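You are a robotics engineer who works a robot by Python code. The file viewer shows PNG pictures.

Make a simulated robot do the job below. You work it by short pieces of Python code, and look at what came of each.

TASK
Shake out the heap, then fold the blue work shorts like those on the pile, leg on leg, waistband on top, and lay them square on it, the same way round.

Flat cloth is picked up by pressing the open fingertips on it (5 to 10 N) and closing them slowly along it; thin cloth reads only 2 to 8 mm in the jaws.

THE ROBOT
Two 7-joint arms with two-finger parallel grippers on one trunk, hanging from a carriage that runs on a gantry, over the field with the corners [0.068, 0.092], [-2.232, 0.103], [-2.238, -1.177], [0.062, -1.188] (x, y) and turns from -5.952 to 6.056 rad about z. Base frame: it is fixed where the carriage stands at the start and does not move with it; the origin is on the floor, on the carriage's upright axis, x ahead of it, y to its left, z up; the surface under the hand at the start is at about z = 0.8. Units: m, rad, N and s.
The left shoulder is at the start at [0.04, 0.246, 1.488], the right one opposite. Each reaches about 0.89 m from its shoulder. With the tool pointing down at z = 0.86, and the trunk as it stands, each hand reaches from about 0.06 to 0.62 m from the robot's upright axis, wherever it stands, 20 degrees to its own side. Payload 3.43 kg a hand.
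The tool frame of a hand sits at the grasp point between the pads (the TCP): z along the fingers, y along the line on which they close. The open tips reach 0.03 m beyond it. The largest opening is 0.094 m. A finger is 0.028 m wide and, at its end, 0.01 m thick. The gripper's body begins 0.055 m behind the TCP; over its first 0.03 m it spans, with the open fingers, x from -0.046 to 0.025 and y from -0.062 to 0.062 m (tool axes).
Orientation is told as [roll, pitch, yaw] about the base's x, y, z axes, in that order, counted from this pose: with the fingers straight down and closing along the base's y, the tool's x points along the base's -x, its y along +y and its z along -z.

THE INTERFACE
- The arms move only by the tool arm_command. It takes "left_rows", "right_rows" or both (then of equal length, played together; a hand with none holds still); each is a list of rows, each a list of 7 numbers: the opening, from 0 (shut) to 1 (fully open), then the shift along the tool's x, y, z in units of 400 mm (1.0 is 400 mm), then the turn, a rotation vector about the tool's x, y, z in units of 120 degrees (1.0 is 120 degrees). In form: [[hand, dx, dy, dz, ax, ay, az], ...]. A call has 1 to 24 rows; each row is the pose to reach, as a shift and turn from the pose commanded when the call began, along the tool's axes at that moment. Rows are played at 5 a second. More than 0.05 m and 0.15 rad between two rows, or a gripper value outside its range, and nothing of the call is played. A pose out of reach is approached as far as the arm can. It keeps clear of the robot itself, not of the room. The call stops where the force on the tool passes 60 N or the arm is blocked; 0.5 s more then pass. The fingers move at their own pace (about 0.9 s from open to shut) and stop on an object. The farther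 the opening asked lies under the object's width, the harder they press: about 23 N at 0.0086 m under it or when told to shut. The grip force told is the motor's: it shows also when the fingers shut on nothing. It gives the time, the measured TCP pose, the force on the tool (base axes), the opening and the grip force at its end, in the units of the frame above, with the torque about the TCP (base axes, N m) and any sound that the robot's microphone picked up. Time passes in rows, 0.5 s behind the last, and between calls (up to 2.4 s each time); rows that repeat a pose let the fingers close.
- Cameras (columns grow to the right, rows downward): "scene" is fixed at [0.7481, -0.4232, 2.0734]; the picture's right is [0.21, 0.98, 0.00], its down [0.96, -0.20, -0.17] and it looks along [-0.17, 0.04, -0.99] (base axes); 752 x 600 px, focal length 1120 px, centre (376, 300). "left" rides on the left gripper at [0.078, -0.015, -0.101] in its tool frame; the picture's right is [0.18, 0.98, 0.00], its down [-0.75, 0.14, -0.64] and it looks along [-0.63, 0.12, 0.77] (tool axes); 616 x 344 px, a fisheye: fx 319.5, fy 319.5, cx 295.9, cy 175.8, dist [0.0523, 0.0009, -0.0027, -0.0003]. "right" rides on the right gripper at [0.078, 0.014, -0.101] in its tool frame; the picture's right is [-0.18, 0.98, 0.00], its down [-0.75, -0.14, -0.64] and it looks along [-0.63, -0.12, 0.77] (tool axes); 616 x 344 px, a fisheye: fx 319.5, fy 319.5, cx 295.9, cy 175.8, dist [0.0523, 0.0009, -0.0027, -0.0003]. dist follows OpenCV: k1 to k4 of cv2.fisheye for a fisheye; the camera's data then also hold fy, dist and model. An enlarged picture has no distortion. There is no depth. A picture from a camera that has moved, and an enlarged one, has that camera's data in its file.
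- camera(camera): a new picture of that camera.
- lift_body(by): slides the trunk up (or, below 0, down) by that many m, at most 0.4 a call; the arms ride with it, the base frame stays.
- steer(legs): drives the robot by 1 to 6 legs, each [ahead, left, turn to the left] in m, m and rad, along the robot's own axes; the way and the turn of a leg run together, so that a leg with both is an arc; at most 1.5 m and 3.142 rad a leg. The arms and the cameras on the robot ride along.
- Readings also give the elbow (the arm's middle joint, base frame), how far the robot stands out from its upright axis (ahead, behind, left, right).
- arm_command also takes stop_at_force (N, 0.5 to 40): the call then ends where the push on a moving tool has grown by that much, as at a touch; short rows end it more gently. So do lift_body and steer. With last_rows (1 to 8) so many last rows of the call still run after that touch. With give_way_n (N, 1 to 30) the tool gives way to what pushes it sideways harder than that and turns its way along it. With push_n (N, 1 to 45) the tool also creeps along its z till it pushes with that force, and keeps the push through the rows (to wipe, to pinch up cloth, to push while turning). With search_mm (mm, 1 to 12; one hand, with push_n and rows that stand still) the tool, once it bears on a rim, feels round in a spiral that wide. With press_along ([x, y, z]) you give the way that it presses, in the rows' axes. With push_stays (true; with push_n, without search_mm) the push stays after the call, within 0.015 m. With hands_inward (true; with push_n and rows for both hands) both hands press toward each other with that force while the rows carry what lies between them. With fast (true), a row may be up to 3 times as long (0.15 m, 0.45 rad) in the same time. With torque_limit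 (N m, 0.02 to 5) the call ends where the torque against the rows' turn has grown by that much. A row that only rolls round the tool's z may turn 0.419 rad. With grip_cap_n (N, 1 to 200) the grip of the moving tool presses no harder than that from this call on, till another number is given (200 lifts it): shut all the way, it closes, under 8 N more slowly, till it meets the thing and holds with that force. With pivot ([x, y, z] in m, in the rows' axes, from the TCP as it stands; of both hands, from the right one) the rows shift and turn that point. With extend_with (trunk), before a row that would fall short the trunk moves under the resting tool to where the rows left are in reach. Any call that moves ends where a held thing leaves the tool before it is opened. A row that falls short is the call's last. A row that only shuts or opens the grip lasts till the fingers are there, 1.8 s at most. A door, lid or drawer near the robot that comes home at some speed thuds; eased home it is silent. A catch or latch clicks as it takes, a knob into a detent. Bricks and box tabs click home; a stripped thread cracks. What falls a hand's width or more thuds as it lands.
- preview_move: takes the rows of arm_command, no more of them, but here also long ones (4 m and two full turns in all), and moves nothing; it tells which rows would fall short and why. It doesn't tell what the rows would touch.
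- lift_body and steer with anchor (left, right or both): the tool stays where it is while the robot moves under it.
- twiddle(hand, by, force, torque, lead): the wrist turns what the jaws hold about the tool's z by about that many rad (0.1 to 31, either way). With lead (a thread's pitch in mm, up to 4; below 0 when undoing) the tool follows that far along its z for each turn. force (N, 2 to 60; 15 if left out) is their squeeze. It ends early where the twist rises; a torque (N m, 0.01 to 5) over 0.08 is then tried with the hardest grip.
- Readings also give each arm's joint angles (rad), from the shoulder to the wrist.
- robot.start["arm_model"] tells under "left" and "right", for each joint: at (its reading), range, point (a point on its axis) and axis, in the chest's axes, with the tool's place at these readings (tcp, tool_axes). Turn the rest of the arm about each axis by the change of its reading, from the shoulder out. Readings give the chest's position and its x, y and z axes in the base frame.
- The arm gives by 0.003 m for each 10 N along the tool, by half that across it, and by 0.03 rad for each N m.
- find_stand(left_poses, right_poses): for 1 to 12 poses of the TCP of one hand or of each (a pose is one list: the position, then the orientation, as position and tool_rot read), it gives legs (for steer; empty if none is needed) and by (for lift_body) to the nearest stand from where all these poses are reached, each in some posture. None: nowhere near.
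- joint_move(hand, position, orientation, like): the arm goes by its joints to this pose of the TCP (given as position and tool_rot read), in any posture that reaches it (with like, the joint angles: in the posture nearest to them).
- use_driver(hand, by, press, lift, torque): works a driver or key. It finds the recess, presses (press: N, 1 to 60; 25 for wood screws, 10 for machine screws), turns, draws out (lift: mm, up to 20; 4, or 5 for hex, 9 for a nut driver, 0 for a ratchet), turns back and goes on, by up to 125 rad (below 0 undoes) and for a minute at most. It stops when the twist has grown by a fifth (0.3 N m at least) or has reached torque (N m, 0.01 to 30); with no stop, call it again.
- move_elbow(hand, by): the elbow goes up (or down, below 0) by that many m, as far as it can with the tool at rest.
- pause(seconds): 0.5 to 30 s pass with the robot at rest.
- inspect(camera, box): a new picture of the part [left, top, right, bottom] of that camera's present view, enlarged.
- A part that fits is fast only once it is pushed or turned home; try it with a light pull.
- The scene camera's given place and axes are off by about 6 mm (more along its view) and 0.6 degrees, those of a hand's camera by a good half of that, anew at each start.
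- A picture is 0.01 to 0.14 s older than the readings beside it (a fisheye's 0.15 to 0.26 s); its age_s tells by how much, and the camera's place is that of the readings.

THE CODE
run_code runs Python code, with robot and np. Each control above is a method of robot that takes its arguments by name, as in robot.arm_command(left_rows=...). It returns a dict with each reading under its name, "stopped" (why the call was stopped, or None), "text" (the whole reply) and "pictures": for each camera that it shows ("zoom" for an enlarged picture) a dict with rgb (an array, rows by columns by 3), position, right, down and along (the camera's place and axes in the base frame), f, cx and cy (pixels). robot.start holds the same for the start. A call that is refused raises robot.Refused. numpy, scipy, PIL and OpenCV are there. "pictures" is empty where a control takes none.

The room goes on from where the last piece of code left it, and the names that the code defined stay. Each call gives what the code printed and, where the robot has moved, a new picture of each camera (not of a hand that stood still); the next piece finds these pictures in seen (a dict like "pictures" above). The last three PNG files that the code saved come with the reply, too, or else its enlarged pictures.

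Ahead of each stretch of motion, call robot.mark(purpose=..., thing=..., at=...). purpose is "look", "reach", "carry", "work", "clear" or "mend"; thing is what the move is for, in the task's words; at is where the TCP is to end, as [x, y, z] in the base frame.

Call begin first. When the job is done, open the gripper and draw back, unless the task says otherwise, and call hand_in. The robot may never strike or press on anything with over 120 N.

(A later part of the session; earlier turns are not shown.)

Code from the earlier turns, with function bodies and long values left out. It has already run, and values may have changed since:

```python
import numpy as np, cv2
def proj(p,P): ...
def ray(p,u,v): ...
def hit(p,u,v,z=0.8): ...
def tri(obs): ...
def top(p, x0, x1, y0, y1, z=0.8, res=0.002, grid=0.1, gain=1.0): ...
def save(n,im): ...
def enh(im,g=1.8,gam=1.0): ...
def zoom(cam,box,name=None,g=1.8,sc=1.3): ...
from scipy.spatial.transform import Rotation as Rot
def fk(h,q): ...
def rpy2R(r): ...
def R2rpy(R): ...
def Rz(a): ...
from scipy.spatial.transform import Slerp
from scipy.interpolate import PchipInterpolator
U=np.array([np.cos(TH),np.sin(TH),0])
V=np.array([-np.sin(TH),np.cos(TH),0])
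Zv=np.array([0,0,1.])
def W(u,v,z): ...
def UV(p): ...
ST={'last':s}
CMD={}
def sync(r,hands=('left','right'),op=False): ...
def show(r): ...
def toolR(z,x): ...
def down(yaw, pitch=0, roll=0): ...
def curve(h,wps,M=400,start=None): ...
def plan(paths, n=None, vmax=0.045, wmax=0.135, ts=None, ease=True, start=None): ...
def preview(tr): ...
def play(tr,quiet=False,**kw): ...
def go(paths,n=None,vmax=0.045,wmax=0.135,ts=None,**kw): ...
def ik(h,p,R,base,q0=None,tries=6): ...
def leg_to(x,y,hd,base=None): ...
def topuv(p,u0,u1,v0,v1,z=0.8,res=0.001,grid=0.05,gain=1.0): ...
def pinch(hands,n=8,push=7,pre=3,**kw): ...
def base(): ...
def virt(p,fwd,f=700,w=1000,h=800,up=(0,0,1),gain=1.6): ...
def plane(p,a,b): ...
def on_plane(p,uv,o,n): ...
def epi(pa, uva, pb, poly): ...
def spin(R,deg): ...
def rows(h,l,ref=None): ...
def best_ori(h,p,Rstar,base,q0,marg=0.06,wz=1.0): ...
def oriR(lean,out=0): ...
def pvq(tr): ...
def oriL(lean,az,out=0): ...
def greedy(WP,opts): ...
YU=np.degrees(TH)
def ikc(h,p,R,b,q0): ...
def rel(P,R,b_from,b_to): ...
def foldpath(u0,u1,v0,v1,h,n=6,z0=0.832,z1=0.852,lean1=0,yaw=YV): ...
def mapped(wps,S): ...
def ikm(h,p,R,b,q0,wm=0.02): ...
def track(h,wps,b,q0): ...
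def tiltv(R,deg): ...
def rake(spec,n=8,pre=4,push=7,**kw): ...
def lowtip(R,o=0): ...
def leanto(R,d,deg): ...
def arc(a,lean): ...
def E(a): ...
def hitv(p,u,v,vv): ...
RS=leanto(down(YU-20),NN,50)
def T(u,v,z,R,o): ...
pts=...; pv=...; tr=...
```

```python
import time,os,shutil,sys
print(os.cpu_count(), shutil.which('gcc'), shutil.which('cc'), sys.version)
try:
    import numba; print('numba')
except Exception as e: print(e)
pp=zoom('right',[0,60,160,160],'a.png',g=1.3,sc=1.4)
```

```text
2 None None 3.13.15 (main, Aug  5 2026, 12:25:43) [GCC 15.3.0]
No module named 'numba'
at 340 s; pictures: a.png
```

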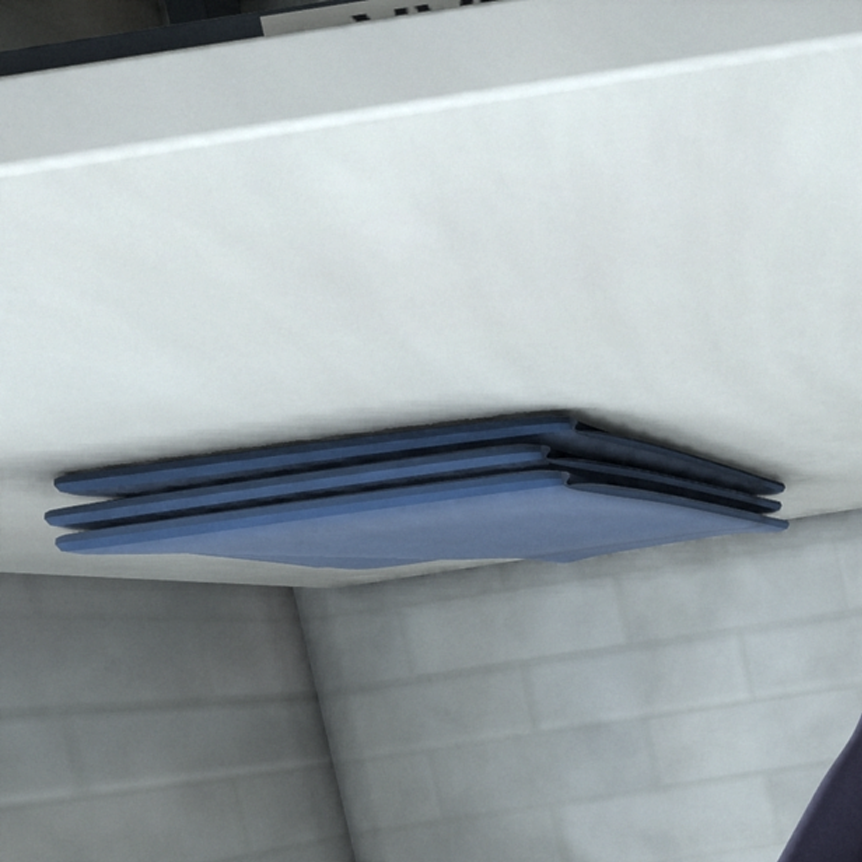

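```python
import scipy.sparse as sp
class Sheet:
    def __init__(s,F=(0.853,0.005),rot=0.,c=0.024,mu_t=0.35,mu_p=0.35,h=0.014):
        nu,nv=21,20; s.nu,s.nv=nu,nv; s.h=h
        a,b=np.meshgrid(np.arange(nu)*h-(nu-1)*h,np.arange(nv)*h,indexing='ij')
        waist=a<=-0.10*np.clip((b-0.05)/0.2,0,1)+1e-6; legs=(b<=0.187)&(a>=-0.28+0.04*b/0.19-1e-6)
        lay=(waist*1.0+legs*1.0); ok=lay>0
        idx=-np.ones((nu,nv),int); idx[ok]=np.arange(ok.sum()); s.idx=idx
        s.m=lay[ok]; s.a0=np.c_[a[ok],b[ok]]
        cr,sr=np.cos(np.radians(rot)),np.sin(np.radians(rot))
        s.x=np.c_[F[0]+cr*a[ok]-sr*b[ok],F[1]+sr*a[ok]+cr*b[ok],np.full(ok.sum(),0.808)]; s.v=np.zeros_like(s.x)
        E_=[];K=[];Q=[];L=[]
        def g(i,j): return idx[i,j] if 0<=i<nu and 0<=j<nv else -1
        for i in range(nu):
            for j in range(nv):
                if idx[i,j]<0: continue
                for (p,q),k in [(((i,j),(i+1,j)),1),(((i,j),(i,j+1)),1),(((i,j),(i+1,j+1)),.12)]:
                    if g(*q)>=0: E_.append((g(*p),g(*q)));K.append(k)
                if g(i+1,j)>=0 and g(i,j+1)>=0: E_.append((g(i+1,j),g(i,j+1)));K.append(.12)
                for di,dj in ((1,0),(0,1)):
                    if g(i-di,j-dj)>=0 and g(i+di,j+dj)>=0: L.append(([g(i-di,j-dj),g(i,j),g(i+di,j+dj)],[1,-2,1]))
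                q=[g(i,j),g(i+1,j),g(i+1,j+1),g(i,j+1)]
                if min(q)>=0: Q.append(q); L.append((q,list(np.sqrt(2)*np.array([1,-1,1,-1]))))
        s.E=np.array(E_); s.Q=np.array(Q); n=len(s.m); ne=len(E_)
        s.D=sp.csr_matrix((np.r_[np.ones(ne),-np.ones(ne)],(np.r_[np.arange(ne),np.arange(ne)],np.r_[s.E[:,0],s.E[:,1]])),shape=(ne,n))
        s.DT=sp.diags(1/s.m)@s.D.T.tocsr()
        s.l0=np.linalg.norm(s.D@s.x,axis=1); s.k=np.array(K)*np.minimum(s.m[s.E[:,0]],s.m[s.E[:,1]])*1.2e6
        r_=[];c_=[];v_=[]
        for i,(q,w) in enumerate(L):
            r_+=[i]*len(q);c_+=q;v_+=list(np.array(w)*np.sqrt(s.m[q].min()))
        Lm=sp.csr_matrix((v_,(r_,c_)),shape=(len(L),n))
        s.Kb=(sp.diags(1/s.m)@(Lm.T@Lm)*(9.81*c**3/h**4)).tocsr()
        s.mu_t,s.mu_p=mu_t,mu_p; s.dt=4e-4; s.rng=np.random.default_rng(0); s.x[:,2]+=s.rng.random(n)*1e-3
    def near(s,a,b,r): return np.where(np.linalg.norm(s.a0-[a,b],axis=1)<r)[0]
    def run(s,T,pin=None,fn=None):
        dt=s.dt; x,v=s.x,s.v; cen=np.array([1.38,0.0765,0.72]); hf=np.array([0.14,0.1315,0.12])-0.006; N=int(T/dt)
        for it in range(N):
            d=s.D@x; l=np.sqrt((d*d).sum(1)); u=d/l[:,None]
            f=s.k*(l-s.l0+1e-4*((s.D@v)*u).sum(1))
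            a=-(s.DT@(u*f[:,None]))-s.Kb@(x+0.004*v)-2.0*v; a[:,2]-=9.81
            v+=a*dt; xn=x+v*dt
            q=np.abs(xn-cen)-hf; qp=np.maximum(q,0); dq=np.sqrt((qp*qp).sum(1))+1e-9
            for pen,nn,mu in ((0.014-dq,qp*np.sign(xn-cen)/dq[:,None],s.mu_p),(0.808-xn[:,2],None,s.mu_t),(xn[:,1]-0.375,'w',0.3)):
                I=np.where(pen>0)[0]
                if len(I):
                    n_=np.array([0,0,1.]) if nn is None else (np.array([0,-1.,0]) if isinstance(nn,str) else nn[I])
                    dv=pen[I]/dt; w=v[I]+n_*dv[:,None]; wt=w-n_*(w*n_).sum(1)[:,None]; st=np.sqrt((wt*wt).sum(1))+1e-12
                    v[I]=w-wt*np.minimum(1,mu*dv/st)[:,None]
            if pin is not None:
                if it%10==0: vt=(fn(min(1,(it+10)/N))-x[pin])/(10*dt)
                v[pin]=vt
            x+=v*dt
    def draw(s,title='',u0=0.85,u1=1.6,v0=-0.15,v1=0.4,res=0.0018):
        im=np.full((int((u1-u0)/res),int((v1-v0)/res),3),235,np.uint8)
        P=lambda p:np.round(np.c_[(p[:,1]-v0)/res,(p[:,0]-u0)/res]).astype(np.int32)
        cv2.fillPoly(im,[P(np.array([[1.24,-.055],[1.52,-.055],[1.52,.208],[1.24,.208]]))],(190,190,190))
        X=s.x[s.Q]
        for i in np.argsort(X[:,:,2].mean(1)):
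            q=X[i]; n_=np.cross(q[2]-q[0],q[3]-q[1]); n_/=np.linalg.norm(n_); sh=0.45+0.55*abs(n_@[0.3,-0.4,0.86]); z=(q[:,2].mean()-0.808)/0.08
            col=np.array([60+150*min(z,1),110+60*min(z,1),220.]) if n_[2]>0 else np.array([230,70,60.])
            cv2.fillPoly(im,[P(q)],tuple(int(t) for t in col*sh)); cv2.polylines(im,[P(q)],True,tuple(int(t) for t in col*sh*0.8),1)
        cv2.putText(im,title,(3,14),0,0.45,(0,0,0),1); return im
    def fit(s):
        w=s.m/s.m.sum(); c=w@s.x[:,:2]; c0=w@s.a0; A=s.a0-c0; B=s.x[:,:2]-c
        th=np.arctan2((w*(A[:,0]*B[:,1]-A[:,1]*B[:,0])).sum(),(w*(A*B).sum(1)).sum())
        R=np.array([[np.cos(th),-np.sin(th)],[np.sin(th),np.cos(th)]]); rms=np.sqrt((w*((A@R.T-B)**2).sum(1)).sum())
        return np.round(c-(c0+[1.52,-0.055]),3),round(np.degrees(th),1),round(rms,3),round(s.x[:,2].max(),3)
def pinpath(s,pin,wps,rots=None):
    c0=s.x[pin].mean(0); off=s.x[pin]-c0; P=np.array([c0]+[np.array(w) for w in wps]); t=np.r_[0,np.cumsum(np.linalg.norm(np.diff(P,axis=0),axis=1)+0.01)]; t/=t[-1]
    tt=np.linspace(0,1,401); PP=PchipInterpolator(t,P)(tt)
    RR=Slerp(t,Rot.from_matrix([np.eye(3)]+(rots or [np.eye(3)]*len(wps))))(tt).as_matrix()
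    tab=PP[:,None,:]+np.einsum('tij,pj->tpi',RR,off)
    def fn(k):
        k=(k*k*(3-2*k)*0.5+0.5*k)*400; i=min(int(k),399); return tab[i]+(tab[i+1]-tab[i])*(k-i)
    return fn
def Rax(az,deg): return Rot.from_rotvec(np.array([np.cos(np.radians(az)),np.sin(np.radians(az)),0])*np.radians(deg)).as_matrix()
t0=time.time(); ims=[]
for mu in (0.35,0.8):
    s=Sheet(F=(1.16,0.13),rot=20,mu_p=mu); pin=s.near(-0.028,0.007,0.017); s.run(0.1)
    Rb=Rax(34,-50)
    s.run(1.5,pin,pinpath(s,pin,[(1.17,0.15,0.88),(1.25,0.19,0.90)],[Rb,Rb])); ims.append(s.draw('mu %.2f'%mu))
    s.run(1.5,pin,pinpath(s,pin,[(1.33,0.17,0.885),(1.39,0.08,0.875)])); ims.append(s.draw())
    s.run(1.2,pin,pinpath(s,pin,[(1.475,-0.045,0.87)])); s.run(0.6); ims.append(s.draw(str(s.fit()))); print(mu,s.fit(),time.time()-t0)
save('a.png',np.vstack([np.hstack(ims[:3]),np.hstack(ims[3:])]))
```

```text
0.35 (array([-0.023, -0.014]), np.float64(4.2), np.float64(0.001), np.float64(0.849)) 2.489177942276001
0.8 (array([-0.02 , -0.002]), np.float64(0.2), np.float64(0.001), np.float64(0.848)) 4.971115350723267
at 340 s; pictures: a.png
```

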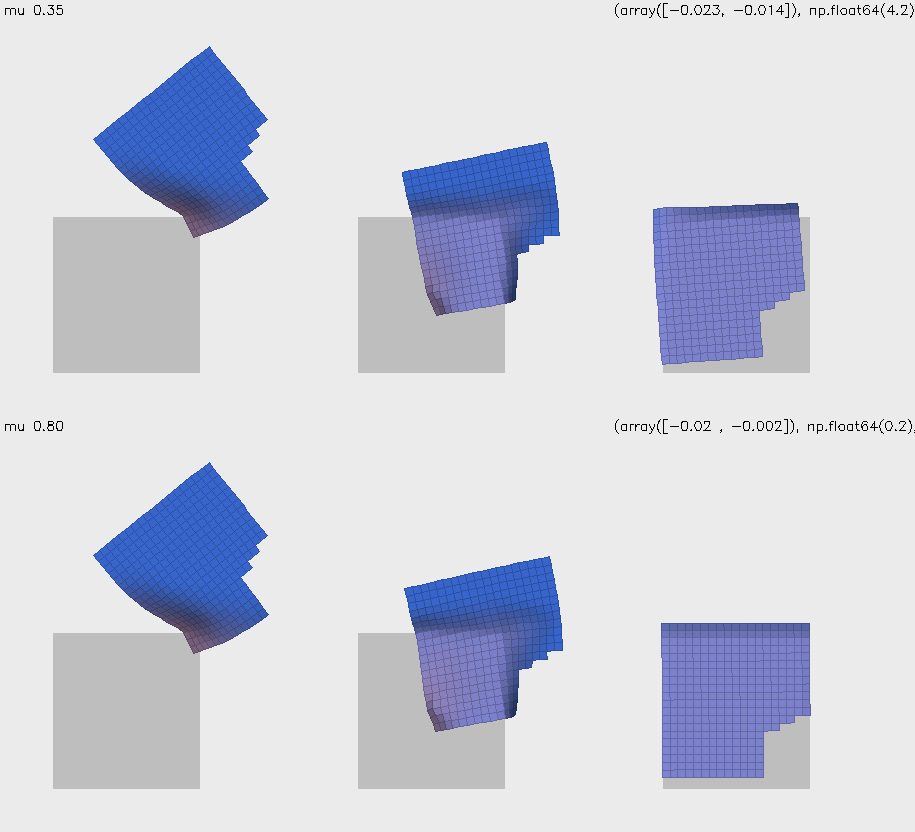

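```python
def mk(F,rot,c,mu,kd=0.01,ks=0.5,mut=0.35):
    s=Sheet(F=F,rot=rot,mu_p=mu,c=c,mu_t=mut); d=s.l0>0.016; s.k[d]*=kd/0.12; s.k[~d]*=ks; return s
def lab(s): f=s.fit(); return '%s %.0f rms%.3f z%.3f'%(f[0].tolist(),f[1],f[2],f[3])
ims=[]
for c,mu in ((0.022,0.35),(0.022,0.8),(0.015,0.8)):
    s=mk((1.16,0.13),20,c,mu); pin=s.near(-0.028,0.007,0.017); s.run(0.1)
    Rb=Rax(34,-50); row=[]
    s.run(2.5,pin,pinpath(s,pin,[(1.17,0.15,0.88),(1.25,0.19,0.90)],[Rb,Rb])); row.append(s.draw('c %.3f mu %.2f'%(c,mu)))
    s.run(2.5,pin,pinpath(s,pin,[(1.33,0.17,0.885),(1.39,0.08,0.875)])); row.append(s.draw())
    s.run(2,pin,pinpath(s,pin,[(1.475,-0.045,0.87)])); s.run(0.6); row.append(s.draw(lab(s)))
    # hanging carry
    s=mk((1.2,0.0),0,c,mu); pin=s.near(-0.098,0.007,0.017); s.run(0.1); Rb=Rax(0,-90)
    s.run(2,pin,pinpath(s,pin,[(1.10,0.05,0.95),(1.10,0.12,1.14)],[Rb,Rb])); s.run(2,pin,pinpath(s,pin,[(1.31,0.2,1.13)])); s.run(1,pin,pinpath(s,pin,[(1.31,0.2,1.13)])); row.append(s.draw('hang'))
    s.run(3,pin,pinpath(s,pin,[(1.345,0.12,1.03),(1.385,0.04,0.94),(1.42,-0.05,0.87)])); s.run(0.6); row.append(s.draw(lab(s)))
    ims.append(np.hstack(row))
save('a.png',np.vstack(ims))
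```

```text
at 340 s; pictures: a.png
```

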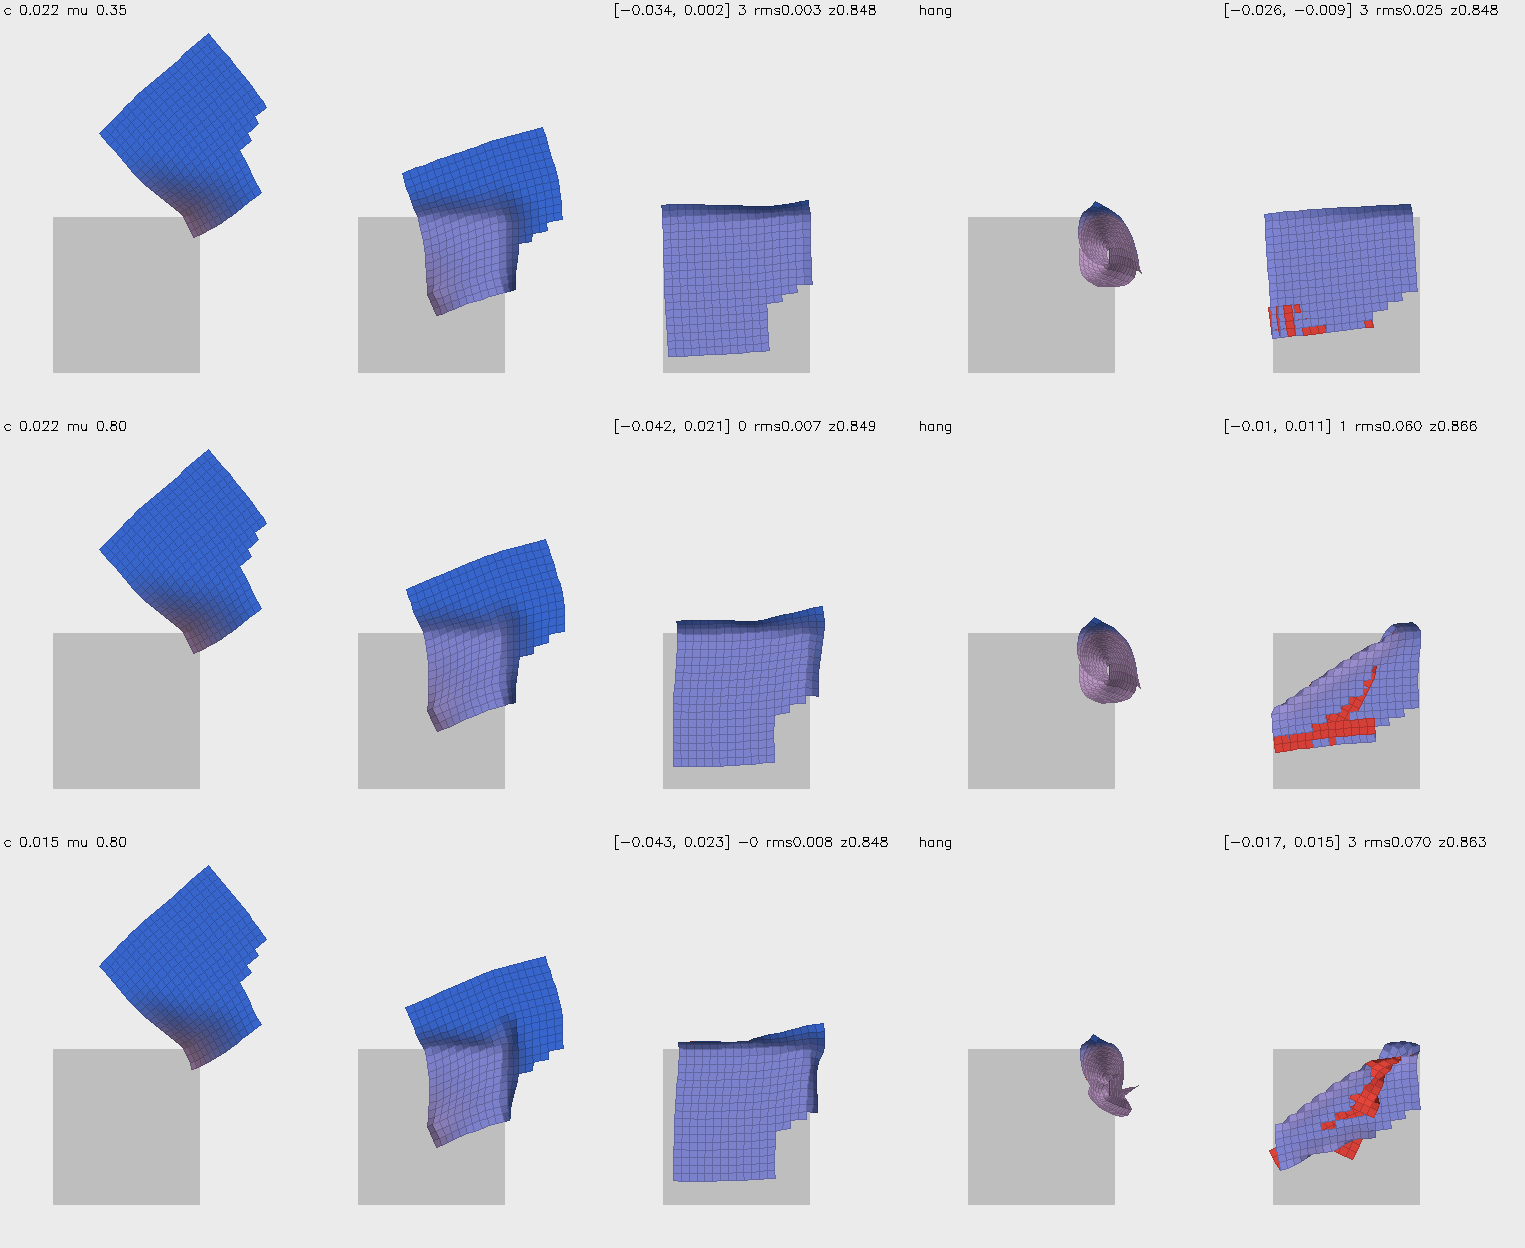

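```python
def run2(s,T,pin=None,fn=None):
    dt=s.dt; x,v=s.x,s.v; cen=np.array([1.38,0.0765,0.72]); hf=np.array([0.14,0.1315,0.12])-0.006; N=int(T/dt); dg=s.l0>0.016
    kc=np.where(dg,0.04,0.5)*s.k
    for it in range(N):
        d=s.D@x; l=np.sqrt((d*d).sum(1)); u=d/l[:,None]; e=l-s.l0
        f=np.where(e>0,s.k,kc)*(e+1e-4*((s.D@v)*u).sum(1))
        a=-(s.DT@(u*f[:,None]))-s.Kb@(x+0.004*v)-2.0*v; a[:,2]-=9.81
        v+=a*dt; xn=x+v*dt
        q=np.abs(xn-cen)-hf; qp=np.maximum(q,0); dq=np.sqrt((qp*qp).sum(1))+1e-9
        for pen,nn,mu in ((0.014-dq,qp*np.sign(xn-cen)/dq[:,None],s.mu_p),(0.808-xn[:,2],None,s.mu_t),(xn[:,1]-0.375,'w',0.3)):
            I=np.where(pen>0)[0]
            if len(I):
                n_=np.array([0,0,1.]) if nn is None else (np.array([0,-1.,0]) if isinstance(nn,str) else nn[I])
                dv=pen[I]/dt; w=v[I]+n_*dv[:,None]; wt=w-n_*(w*n_).sum(1)[:,None]; st=np.sqrt((wt*wt).sum(1))+1e-12
                v[I]=w-wt*np.minimum(1,mu*dv/st)[:,None]
        if pin is not None:
            if it%10==0: vt=(fn(min(1,(it+10)/N))-x[pin])/(10*dt)
            v[pin]=vt
        x+=v*dt
Sheet.run=run2
def mk(F,rot,c,mu,mut=0.35):
    s=Sheet(F=F,rot=rot,mu_p=mu,c=c,mu_t=mut); d=s.l0>0.016; s.k[d]*=0.25/0.12; s.k[~d]*=0.8; return s
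def RZ(d): return Rz(np.radians(d))
ims=[]
for c,mu in ((0.022,0.35),(0.022,0.8),(0.015,0.8)):
    s=mk((0.853,0.005),0,c,mu); pin=s.near(-0.028,0.007,0.017); s.run(0.1)
    Rb=Rax(34,-50); row=[]; kw=dict(u0=0.7,res=0.0022)
    s.run(2.5,pin,pinpath(s,pin,[(0.84,0.02,0.84),(0.93,0.03,0.84),(1.02,0.08,0.845)],[Rb,RZ(15)@Rb,RZ(30)@Rb])); row.append(s.draw('c %.3f mu %.2f'%(c,mu),**kw))
    s.run(2.5,pin,pinpath(s,pin,[(1.12,0.17,0.86),(1.22,0.225,0.895)],[RZ(5),RZ(0)])); row.append(s.draw(**kw))
    s.run(2.5,pin,pinpath(s,pin,[(1.31,0.2,0.885),(1.39,0.085,0.875)],[RZ(-15),RZ(-25)])); row.append(s.draw(**kw))
    s.run(2,pin,pinpath(s,pin,[(1.485,-0.055,0.865)],[RZ(-5)])); s.run(0.6); row.append(s.draw(lab(s),**kw))
    ims.append(np.hstack(row))
save('a.png',np.vstack(ims))
```

```text
at 340 s; pictures: a.png
```

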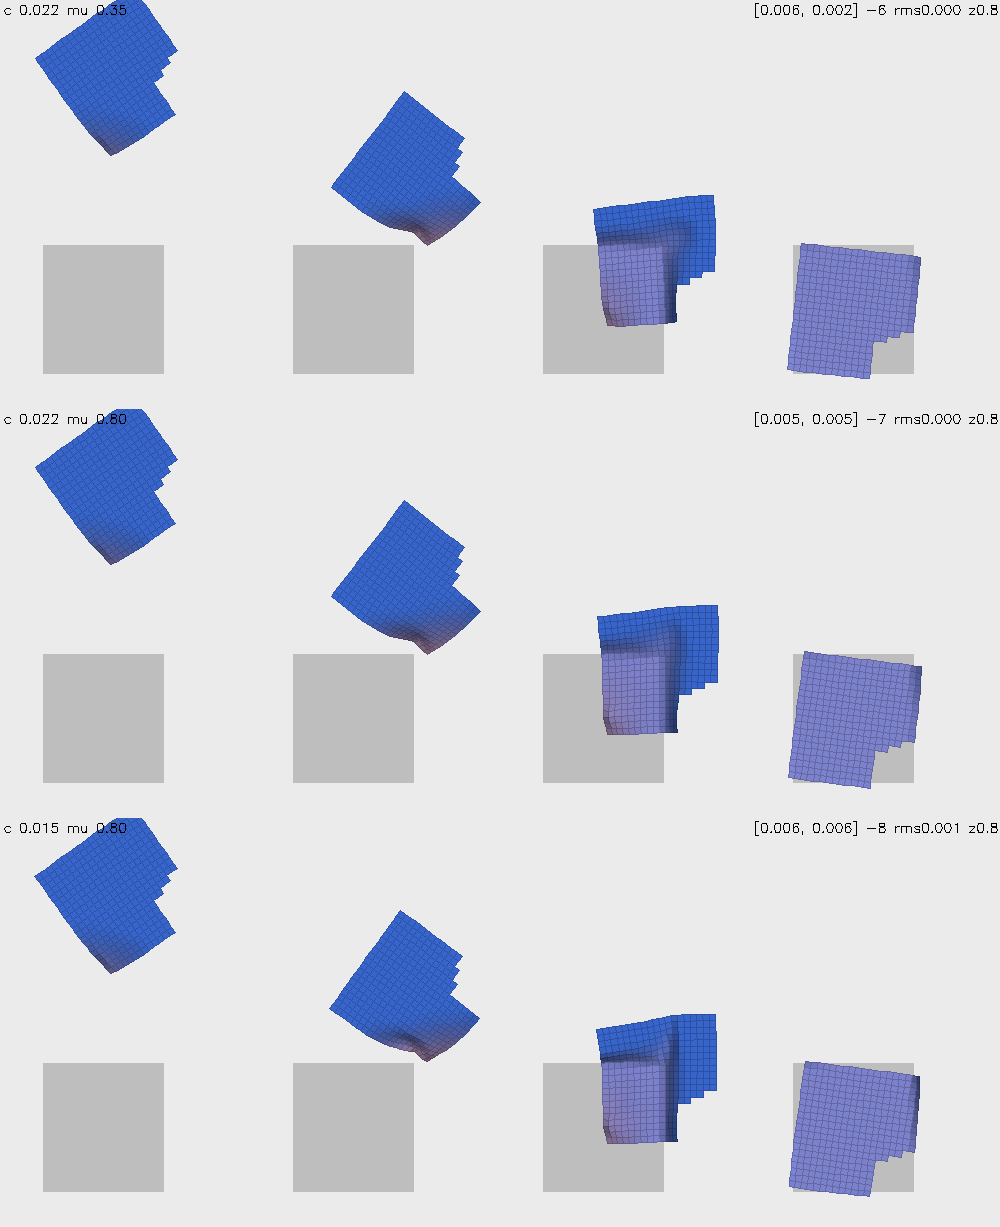

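```python
def TB(x,y,z,R,o=0): return (np.array([x,y,z])-0.03*R[:,2],R,o)
q0=[1.41,1.0,-2.0,0.5,-0.5,0.3,1.5]
for hd in (-60,-72,-82):
  for cz in (1.0,1.08):
    for pit in (50,60,70):
        R=down(0,pit); b=(0.064,-0.84,np.radians(hd),cz); lo_,hi_=1.1,1.26; qb=None
        for k in range(7):
            m=(lo_+hi_)/2; p,_,_=TB(m,-0.885,0.855,R); q,e,mg,el,wr=ikm('left',p,R,b,q0 if qb is None else qb,wm=0.005)
            if e<0.001: lo_=m; qb=q
            else: hi_=m
        print(hd,cz,pit,round(lo_,3),None if qb is None else qb.round(2))
```

```text
-60 1.0 50 1.156 [ 1.42  0.87 -0.11  0.18 -0.   -0.8   0.3 ]
-60 1.0 60 1.178 [ 1.36  0.88 -0.19  0.18 -0.   -0.59  0.41]
-60 1.0 70 1.191 [ 1.29  0.89 -0.42  0.18 -0.   -0.4   0.68]
-60 1.08 50 1.151 [ 1.25  0.85 -0.02  0.18 -0.   -0.69  0.34]
-60 1.08 60 1.169 [ 1.19  0.86 -0.16  0.18 -0.   -0.49  0.51]
-60 1.08 70 1.178 [ 1.17  0.9  -0.87  0.18 -0.07 -0.31  1.24]
-72 1.0 50 1.178 [ 1.34  1.14  0.07  0.18 -0.   -0.79  0.19]
-72 1.0 60 1.193 [ 1.65  1.14 -2.57  0.14 -0.42  0.24  2.5 ]
-72 1.0 70 1.211 [ 1.15  1.18 -0.37  0.18 -0.11 -0.34  0.8 ]
-72 1.08 50 1.166 [ 1.46  1.12 -2.57  0.12 -0.41  0.41  2.65]
-72 1.08 60 1.188 [ 1.38  1.13 -2.57  0.15 -0.27  0.22  2.77]
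-72 1.08 70 1.199 [ 0.97  1.16 -0.77  0.17 -0.12 -0.23  1.36]
-82 1.0 50 1.184 [ 1.1   1.36  0.39  0.18 -0.01 -0.78  0.1 ]
-82 1.0 60 1.205 [ 0.92  1.34  0.51  0.17 -0.01 -0.56  0.15]
-82 1.0 70 1.218 [ 1.45  1.39 -2.57  0.15 -0.18  0.13  2.7 ]
-82 1.08 50 1.176 [ 1.21  1.35 -2.57  0.07 -0.21  0.52  2.9 ]
-82 1.08 60 1.196 [ 1.15  1.35 -2.57  0.15 -0.12  0.27  2.99]
-82 1.08 70 1.206 [ 1.    1.34 -2.42  0.18 -0.08  0.04  3.  ]
at 340 s; pictures: none, as the robot has not moved
```

```python
def top(az,pit,roll=0): # camera on top, fingers lean toward azimuth az; roll>0: fingers lean to its left
    return down(az+180,-pit,-roll)
Rn=CMD['left'][1]
pts=[T(0.773,0.207,0.828,Rn,0.0),T(0.773,0.207,0.828,leanto(down(YU-60),E(40),0),0.3),T(0.776,0.209,0.87,leanto(down(YU-60),E(40),4),0.3)]
tr1=plan({'left':pts},ts=[0,1,5,8],n=8,ease=False)
pts2=[T(0.785,0.13,0.93,down(-140,-12),0.45),T(0.785,-0.02,0.95,top(-15,32),0.62)]
tr2=plan({'left':pts2},vmax=0.035,start={'left':tr1['left'][-1]})
tr={'left':tr1['left']+tr2['left']}
pv=preview(tr)
if 'every row' in pv['text']:
    robot.mark(purpose='clear',thing='blue work shorts',at=pts2[-1][0].tolist())
    r=play(tr)
    Sz=zoom('scene',[170,130,660,590]); save('b.png',topuv(Sz,0.5,0.95,-0.2,0.33,z=0.815,res=0.0006,gain=1.9))
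    pr=zoom('right',[250,20,410,130],'c.png',g=1.4,sc=1.2)
```

```text
23 rows; every row is in reach
t 345.1 stopped: None | base [0.0414, -0.4353, -0.282] chest z 1.2806
  left [0.6196, -0.4541, 0.972] uv [ 0.7678 -0.024 ] rpy [0.0, 0.564, 2.88] F [-1.5, -0.1, 0.5] w 0.0578 gf 0.1 q [1.868, 0.447, -2.215, 1.855, -0.895, -0.431, -0.213] el [0.48, -0.176, 1.355]
  right [0.3982, -0.9044, 0.9994] uv [ 0.84   -0.5205] rpy [0.0, -0.96, 1.105] F [-2.3, 2.3, 1.9] w 0.0667 gf 0.1 q [1.758, 1.337, -2.152, 1.667, -0.567, 0.806, 0.764] el [0.023, -1.022, 1.283]
at 345 s; pictures: scene, left, b.png, c.png
```

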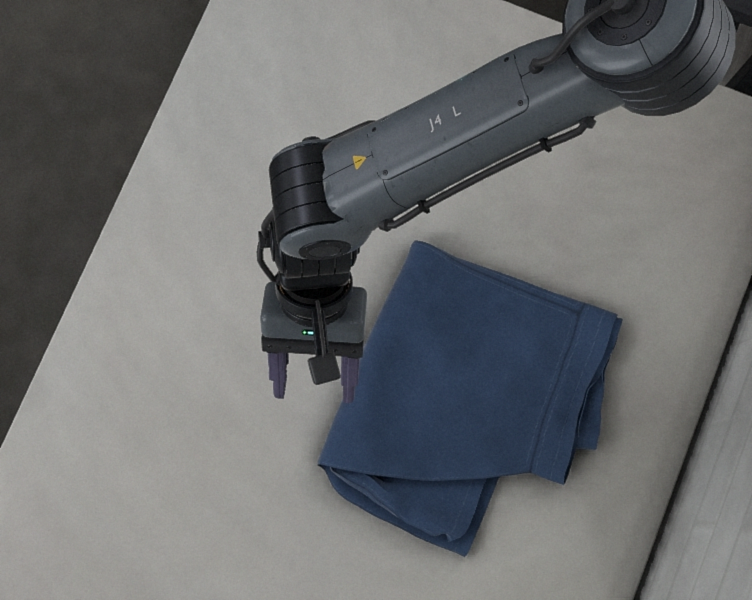

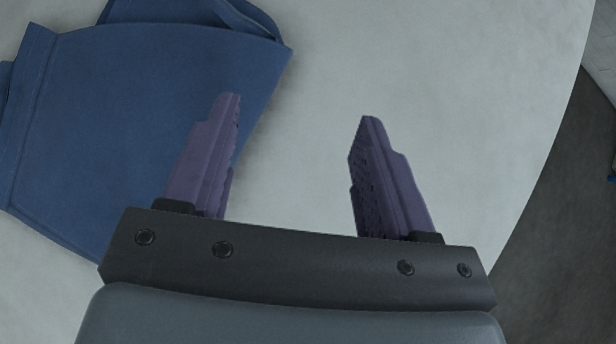

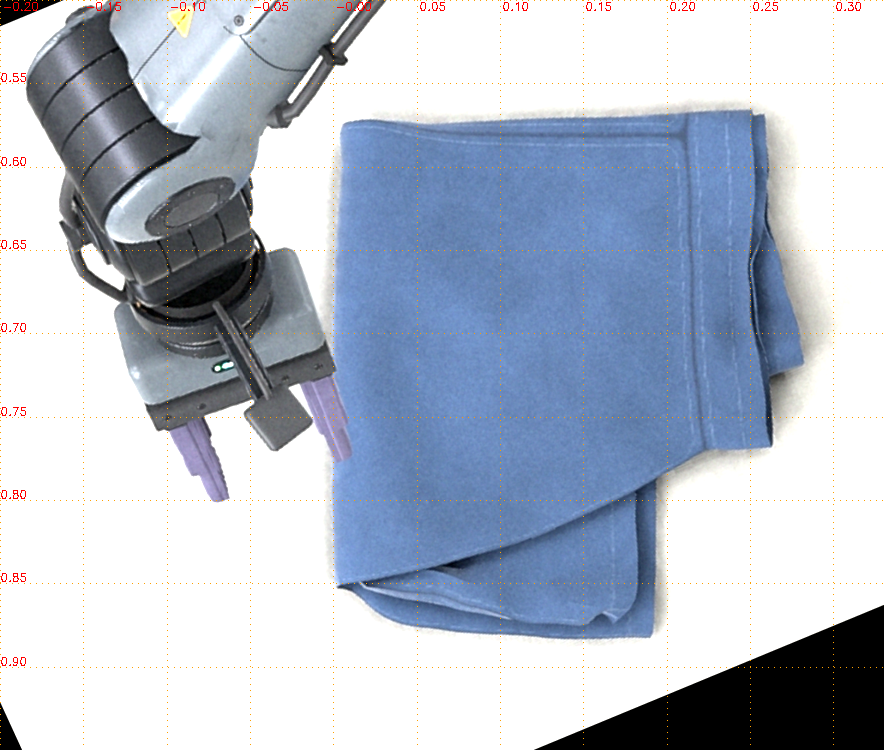

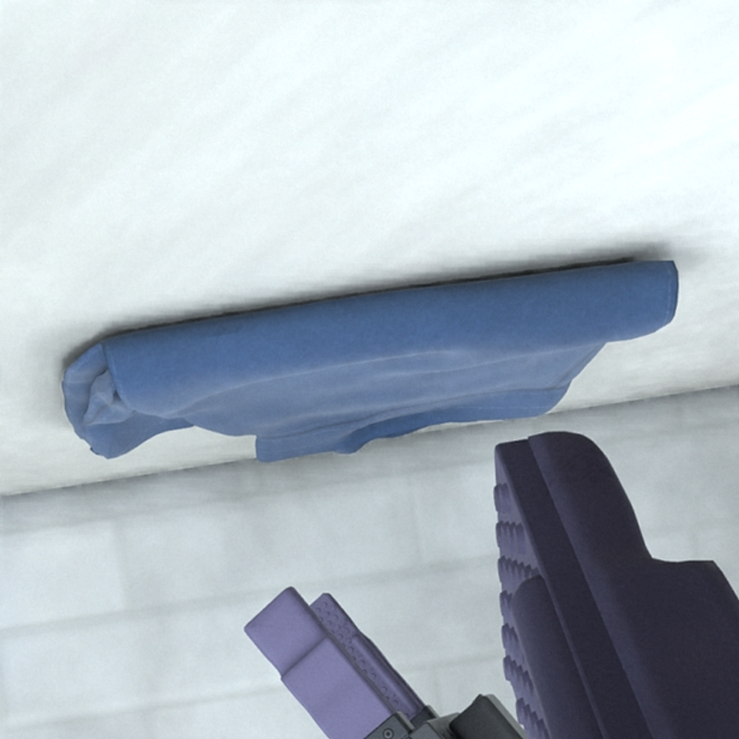

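```python
ps=zoom('scene',[500,290,660,500],'a.png',g=2.0,sc=1.3)
ps2=zoom('scene',[305,440,520,570],'b.png',g=2.0,sc=1.3)
pr=zoom('right',[285,55,385,105],'c.png',g=1.5,sc=1.6)
```

```text
at 345 s; pictures: a.png, b.png, c.png
```

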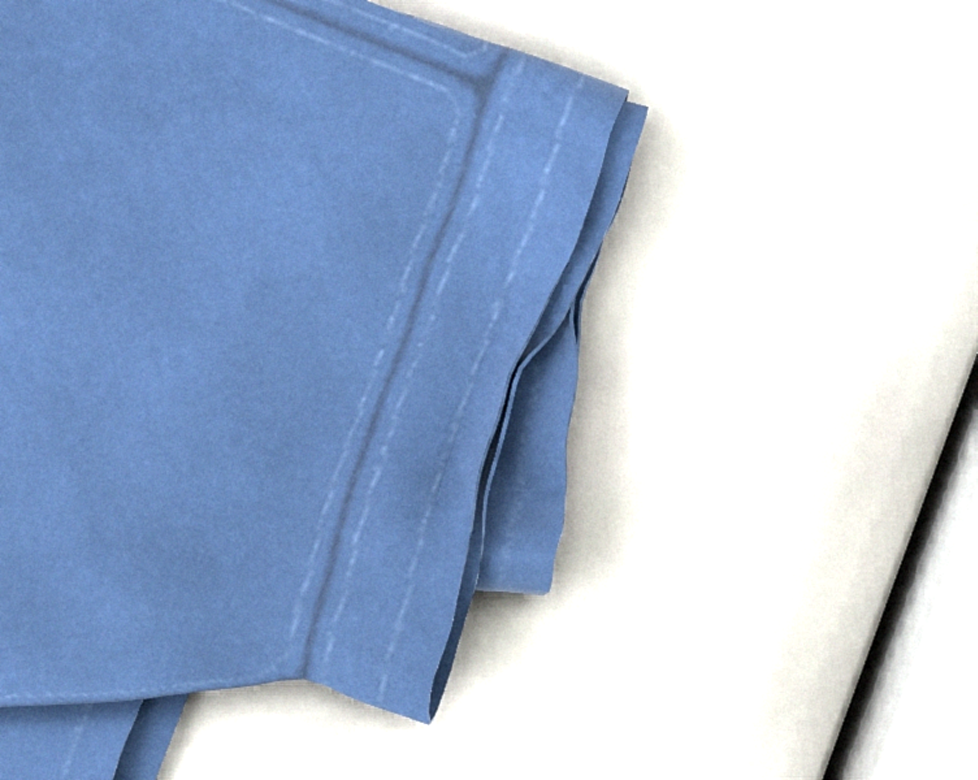

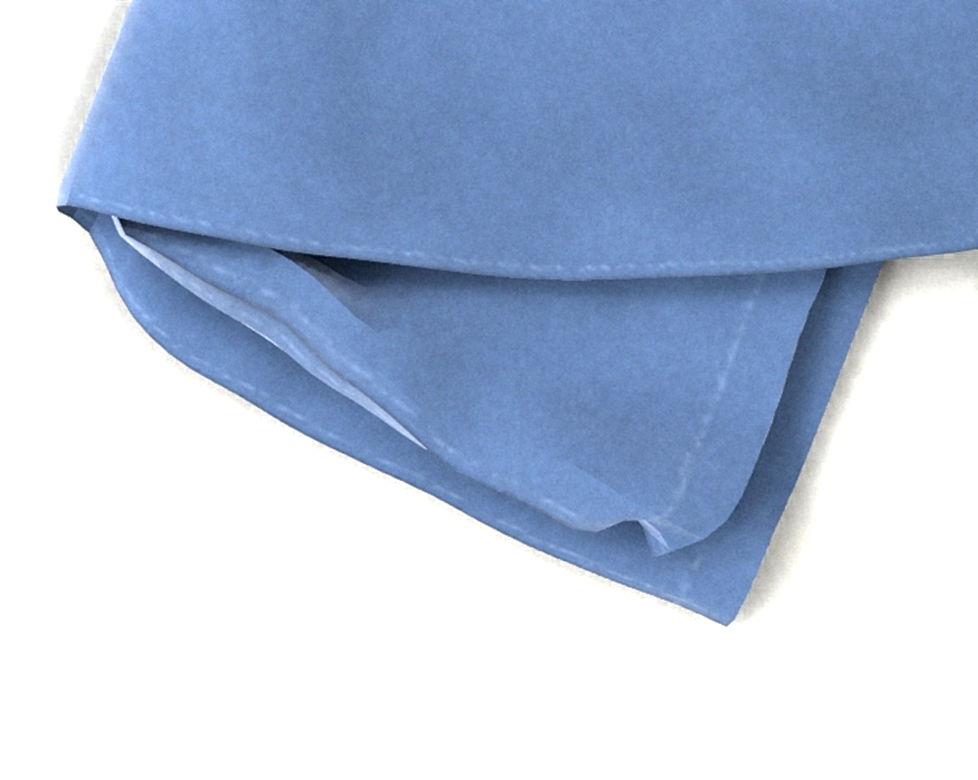

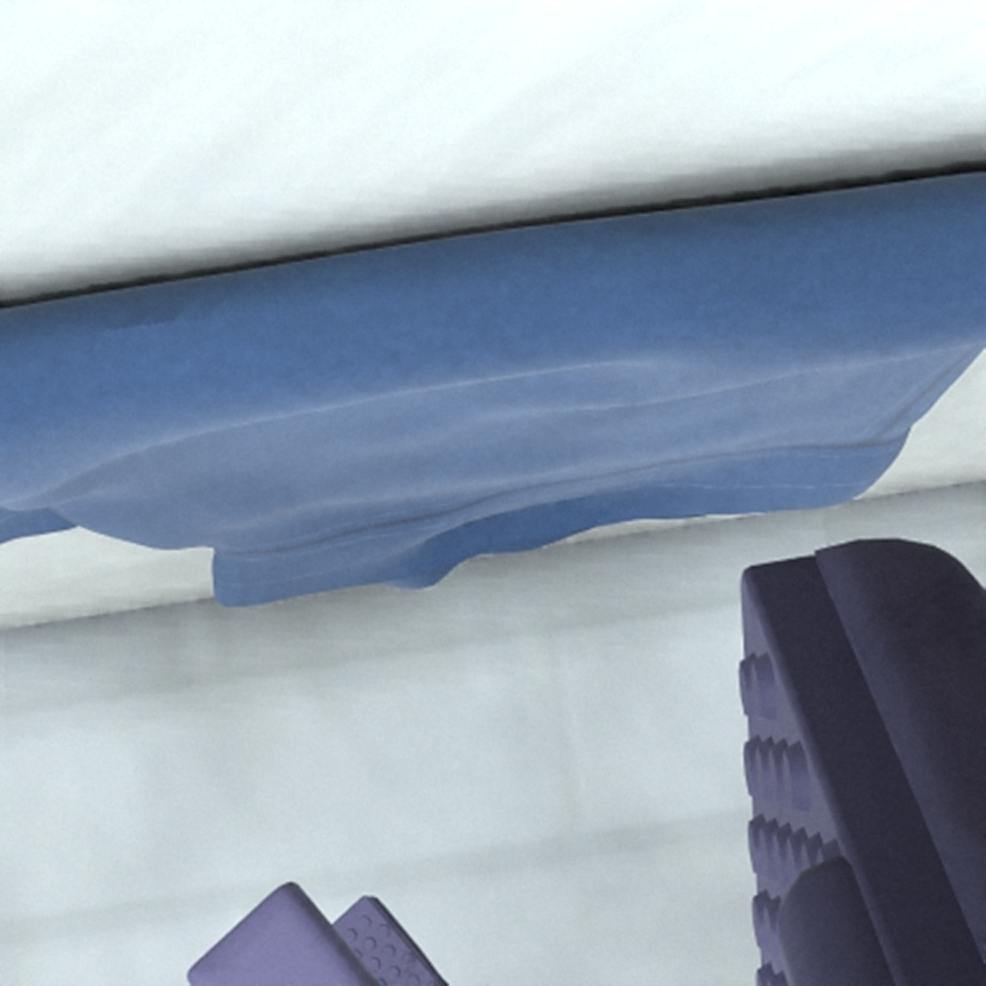

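```python
def topz(az,pit,rz=0): # camera on top; rz>0 lowers the right-hand (-y) finger
    return top(az,pit)@Rot.from_euler('z',np.radians(rz)).as_matrix()
Rt=topz(0,60,20); print('tool y',Rt[:,1].round(2),'tool x',Rt[:,0].round(2))
q=ST['last']['left_joint angles']
hov=CMD['left']
print('anchor steer')
for k in np.linspace(0.25,1,4):
    b=(0.0414+k*(-0.15-0.0414),-0.4353+k*(-0.58+0.4353),-0.282+k*(np.radians(-78)+0.282),1.28)
    q,e,m,el,wr=ikm('left',hov[0],hov[1],b,q); print(np.round(b,2),e,m,q.round(2),el)
for cz in (1.15,1.02):
    b=(-0.15,-0.58,np.radians(-78),cz); q,e,m,el,wr=ikm('left',hov[0],hov[1],b,q); print(np.round(b,2),e,m,q.round(2),el)
wp=[T(0.815,0.02,0.812,topz(-15,35,10),0),T(0.84,0.02,0.845,topz(-12,40,20),0),T(0.93,0.03,0.845,topz(5,45,20),0),T(1.02,0.08,0.86,topz(18,50,20),0),T(1.06,0.115,0.885,topz(20,56,20),0),TB(0.97,-0.55,0.885,topz(10,60,20)),TB(0.98,-0.60,0.865,topz(-8,62,20))]
for w in wp:
    q,e,m,el,wr=ikm('left',w[0],w[1],b,q); print(w[0].round(3),e,m,q.round(2),el)
```

```text
tool y [-0.17 -0.94 -0.3 ] tool x [ 0.47 -0.34  0.81]
anchor steer
[-0.01 -0.47 -0.55  1.28] 0.0 0.39 [ 1.86  1.01 -2.17  1.99 -0.97 -0.52 -0.4 ] [0.48 0.14 1.32]
[-0.05 -0.51 -0.82  1.28] 0.0 0.45 [ 1.88  1.63 -2.11  2.06 -1.02 -0.57 -0.72] [0.42 0.11 1.27]
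[-0.1  -0.54 -1.09  1.28] 0.0 0.39 [ 1.74  2.17 -1.88  2.01 -0.97 -0.48 -1.06] [0.37 0.03 1.24]
[-0.15 -0.58 -1.36  1.28] 0.0 0.21 [ 0.8   2.36 -1.9   1.86 -0.14 -0.08 -0.87] [ 0.46 -0.11  1.42]
[-0.15 -0.58 -1.36  1.15] 0.0 0.11 [-0.38  2.46 -1.83  1.9   0.81  0.02 -0.28] [ 0.63 -0.3   1.38]
[-0.15 -0.58 -1.36  1.02] 0.0 0.0 [-0.58  2.57 -2.08  1.79  1.22  0.16 -0.04] [ 0.64 -0.35  1.25]
[ 0.667 -0.44   0.837] 0.0 0.29 [-0.69  2.28 -1.84  1.69  1.09 -0.14 -0.26] [ 0.68 -0.29  1.18]
[ 0.685 -0.455  0.868] 0.0 0.23 [-0.76  2.33 -1.83  1.7   1.1  -0.22 -0.32] [ 0.69 -0.32  1.18]
[ 0.763 -0.503  0.866] 0.0 0.15 [-0.69  2.41 -1.52  1.58  0.5  -0.11  0.05] [ 0.68 -0.34  1.2 ]
[ 0.865 -0.518  0.879] 0.0 0.34 [-0.69  2.23 -1.26  1.11  0.06  0.18  0.19] [ 0.69 -0.29  1.16]
[ 0.916 -0.513  0.902] 0.0 0.39 [-0.76  2.08 -1.13  0.8  -0.08  0.27  0.13] [ 0.69 -0.26  1.11]
[ 0.944 -0.555  0.9  ] 0.0 0.38 [-0.78  1.98 -0.91  0.64 -0.11  0.2  -0.14] [ 0.69 -0.24  1.09]
[ 0.954 -0.596  0.879] 0.0 0.39 [-0.76  1.86 -0.78  0.54  0.13  0.15 -0.4 ] [ 0.68 -0.22  1.06]
at 345 s; pictures: none, as the robot has not moved
```

```python
q=ST['last']['left_joint angles']
S0=(-0.03,-0.64,np.radians(-48),1.03); S1=(0.064,-0.80,np.radians(-78),1.03)
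b0=(0.0414,-0.4353,-0.282,1.28)
def lerp(a,b,k): return tuple(np.array(a)+(np.array(b)-a)*k)
for k in (0.5,1):
    b=lerp(b0,S0[:3]+(1.28,),k); q,e,m,el,wr=ikm('left',hov[0],hov[1],b,q); print(np.round(b,2),e,m,q.round(2),el)
for cz in (1.15,1.03):
    b=S0[:3]+(cz,); q,e,m,el,wr=ikm('left',hov[0],hov[1],b,q); print(np.round(b,2),e,m,q.round(2),el)
PA=[(0.815,0.02,0.812,-15,35,10),(0.83,0.015,0.84,-12,38,20),(0.93,0.03,0.84,3,42,20),(1.02,0.08,0.845,15,46,20),(1.11,0.155,0.86,24,50,20)]
PB=[(1.205,0.205,0.892,24,56,20),(1.30,0.16,0.885,14,60,20),(1.39,0.065,0.878,2,62,20),(1.478,-0.045,0.862,-9,62,20)]
def TP(w,o=0): return T(w[0],w[1],w[2],topz(*w[3:6]),o)
for w in PA:
    p,R,_=TP(w); q,e,m,el,wr=ikm('left',p,R,S0,q); print(W(*w[:3]).round(3),e,m,q.round(2),el)
for k in (0.5,1):
    b=lerp(S0,S1,k); q,e,m,el,wr=ikm('left',p,R,b,q); print('  st',np.round(b,2),e,m,q.round(2),el)
for w in PB:
    p,R,_=TP(w); q,e,m,el,wr=ikm('left',p,R,S1,q,wm=0.005); print(W(*w[:3]).round(3),e,m,q.round(2),el)
MUV=np.array([U,V,Zv])
def simrun(c,mu,PA,PB,pinr=0.017,mut=0.35,draw=True):
    s=mk((0.853,0.005),0,c,mu,mut); pin=s.near(-0.042,0.007 if pinr>0.01 else 0.0,pinr); s.run(0.1); row=[]; kw=dict(u0=0.75,res=0.0024)
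    ws=PA+PB; Rs=[MUV@topz(*w[3:6]) for w in ws]; dR=[Rs[i]@Rs[i-1].T for i in range(1,len(ws))]; dR[0]=dR[0]@Rax(19,-60)
    def seg(i,j,Tt):
        acc=np.eye(3); rr=[]
        for k in range(i,j): acc=dR[k-1]@acc; rr.append(acc)
        s.run(Tt,pin,pinpath(s,pin,[w[:3] for w in ws[i:j]],rr))
    n=len(PA)
    seg(1,n,3.0); row.append(s.draw('c %.3f mu %.2f'%(c,mu),**kw))
    seg(n,n+2,2.0); row.append(s.draw(**kw))
    seg(n+2,len(ws),2.0); s.run(0.6); row.append(s.draw(lab(s),**kw))
    return np.hstack(row),s
ims=[simrun(c,mu,PA,PB,pr_)[0] for c,mu,pr_ in ((0.022,0.35,0.017),(0.015,0.8,0.017),(0.022,0.35,0.005),(0.015,0.8,0.005))]
save('a.png',np.vstack([np.hstack(ims[:2]),np.hstack(ims[2:])]))
```

```text
[ 0.01 -0.54 -0.56  1.28] 0.0 0.39 [ 1.87  1.27 -2.17  2.11 -0.97 -0.57 -0.57] [0.45 0.13 1.3 ]
[-0.03 -0.64 -0.84  1.28] 0.0 0.37 [ 1.73  2.11 -1.92  2.14 -0.93 -0.47 -1.12] [0.37 0.02 1.25]
[-0.03 -0.64 -0.84  1.15] 0.0 0.28 [ 1.24  2.13 -1.2   2.23 -1.11 -0.18 -0.86] [0.37 0.01 1.21]
[-0.03 -0.64 -0.84  1.03] 0.0 0.29 [ 0.9   2.28 -0.69  2.17 -1.16  0.15 -0.77] [ 0.36 -0.02  1.18]
[ 0.683 -0.445  0.812] 0.0 0.4 [ 0.87  2.17 -1.15  2.1  -0.74 -0.15 -1.09] [0.39 0.   1.15]
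[ 0.693 -0.457  0.84 ] 0.0 0.39 [ 0.85  2.16 -1.05  2.12 -0.79 -0.2  -1.17] [0.39 0.   1.15]
[ 0.784 -0.501  0.84 ] 0.0 0.37 [ 0.53  1.79 -0.58  1.82 -1.1  -0.45 -0.95] [0.51 0.01 1.09]
[ 0.886 -0.511  0.845] 0.0 0.23 [ 1.07  1.36 -0.82  1.31 -1.23 -0.8  -1.17] [ 0.6  -0.02  1.  ]
[ 1.003 -0.5    0.86 ] 0.0 0.51 [ 1.4   1.02 -0.99  0.54 -0.75 -0.86 -1.76] [ 0.69 -0.1   1.01]
  st [ 0.02 -0.72 -1.1   1.03] 0.0 0.48 [ 1.39  1.78 -1.34  1.12 -0.98 -0.61 -1.27] [ 0.7  -0.07  1.04]
  st [ 0.06 -0.8  -1.36  1.03] 0.0 0.18 [ 1.45  2.38 -1.52  1.28 -0.85 -0.43 -1.37] [ 0.72 -0.13  1.06]
[ 1.11  -0.513  0.892] 0.0 0.53 [ 1.36  2.03 -1.48  0.73 -0.69 -0.3  -1.52] [ 0.84 -0.16  1.06]
[ 1.163 -0.603  0.885] 0.0 0.54 [ 1.35  1.85 -1.54  0.57 -0.54 -0.19 -1.59] [ 0.89 -0.19  1.04]
[ 1.183 -0.733  0.878] 0.0 0.58 [ 1.35  1.74 -1.53  0.61 -0.46 -0.16 -1.63] [ 0.92 -0.21  1.04]
[ 1.193 -0.873  0.862] 0.0 0.33 [ 1.4   1.46 -1.55  0.37 -0.43 -0.04 -1.74] [ 0.98 -0.28  1.02]
at 345 s; pictures: a.png
```

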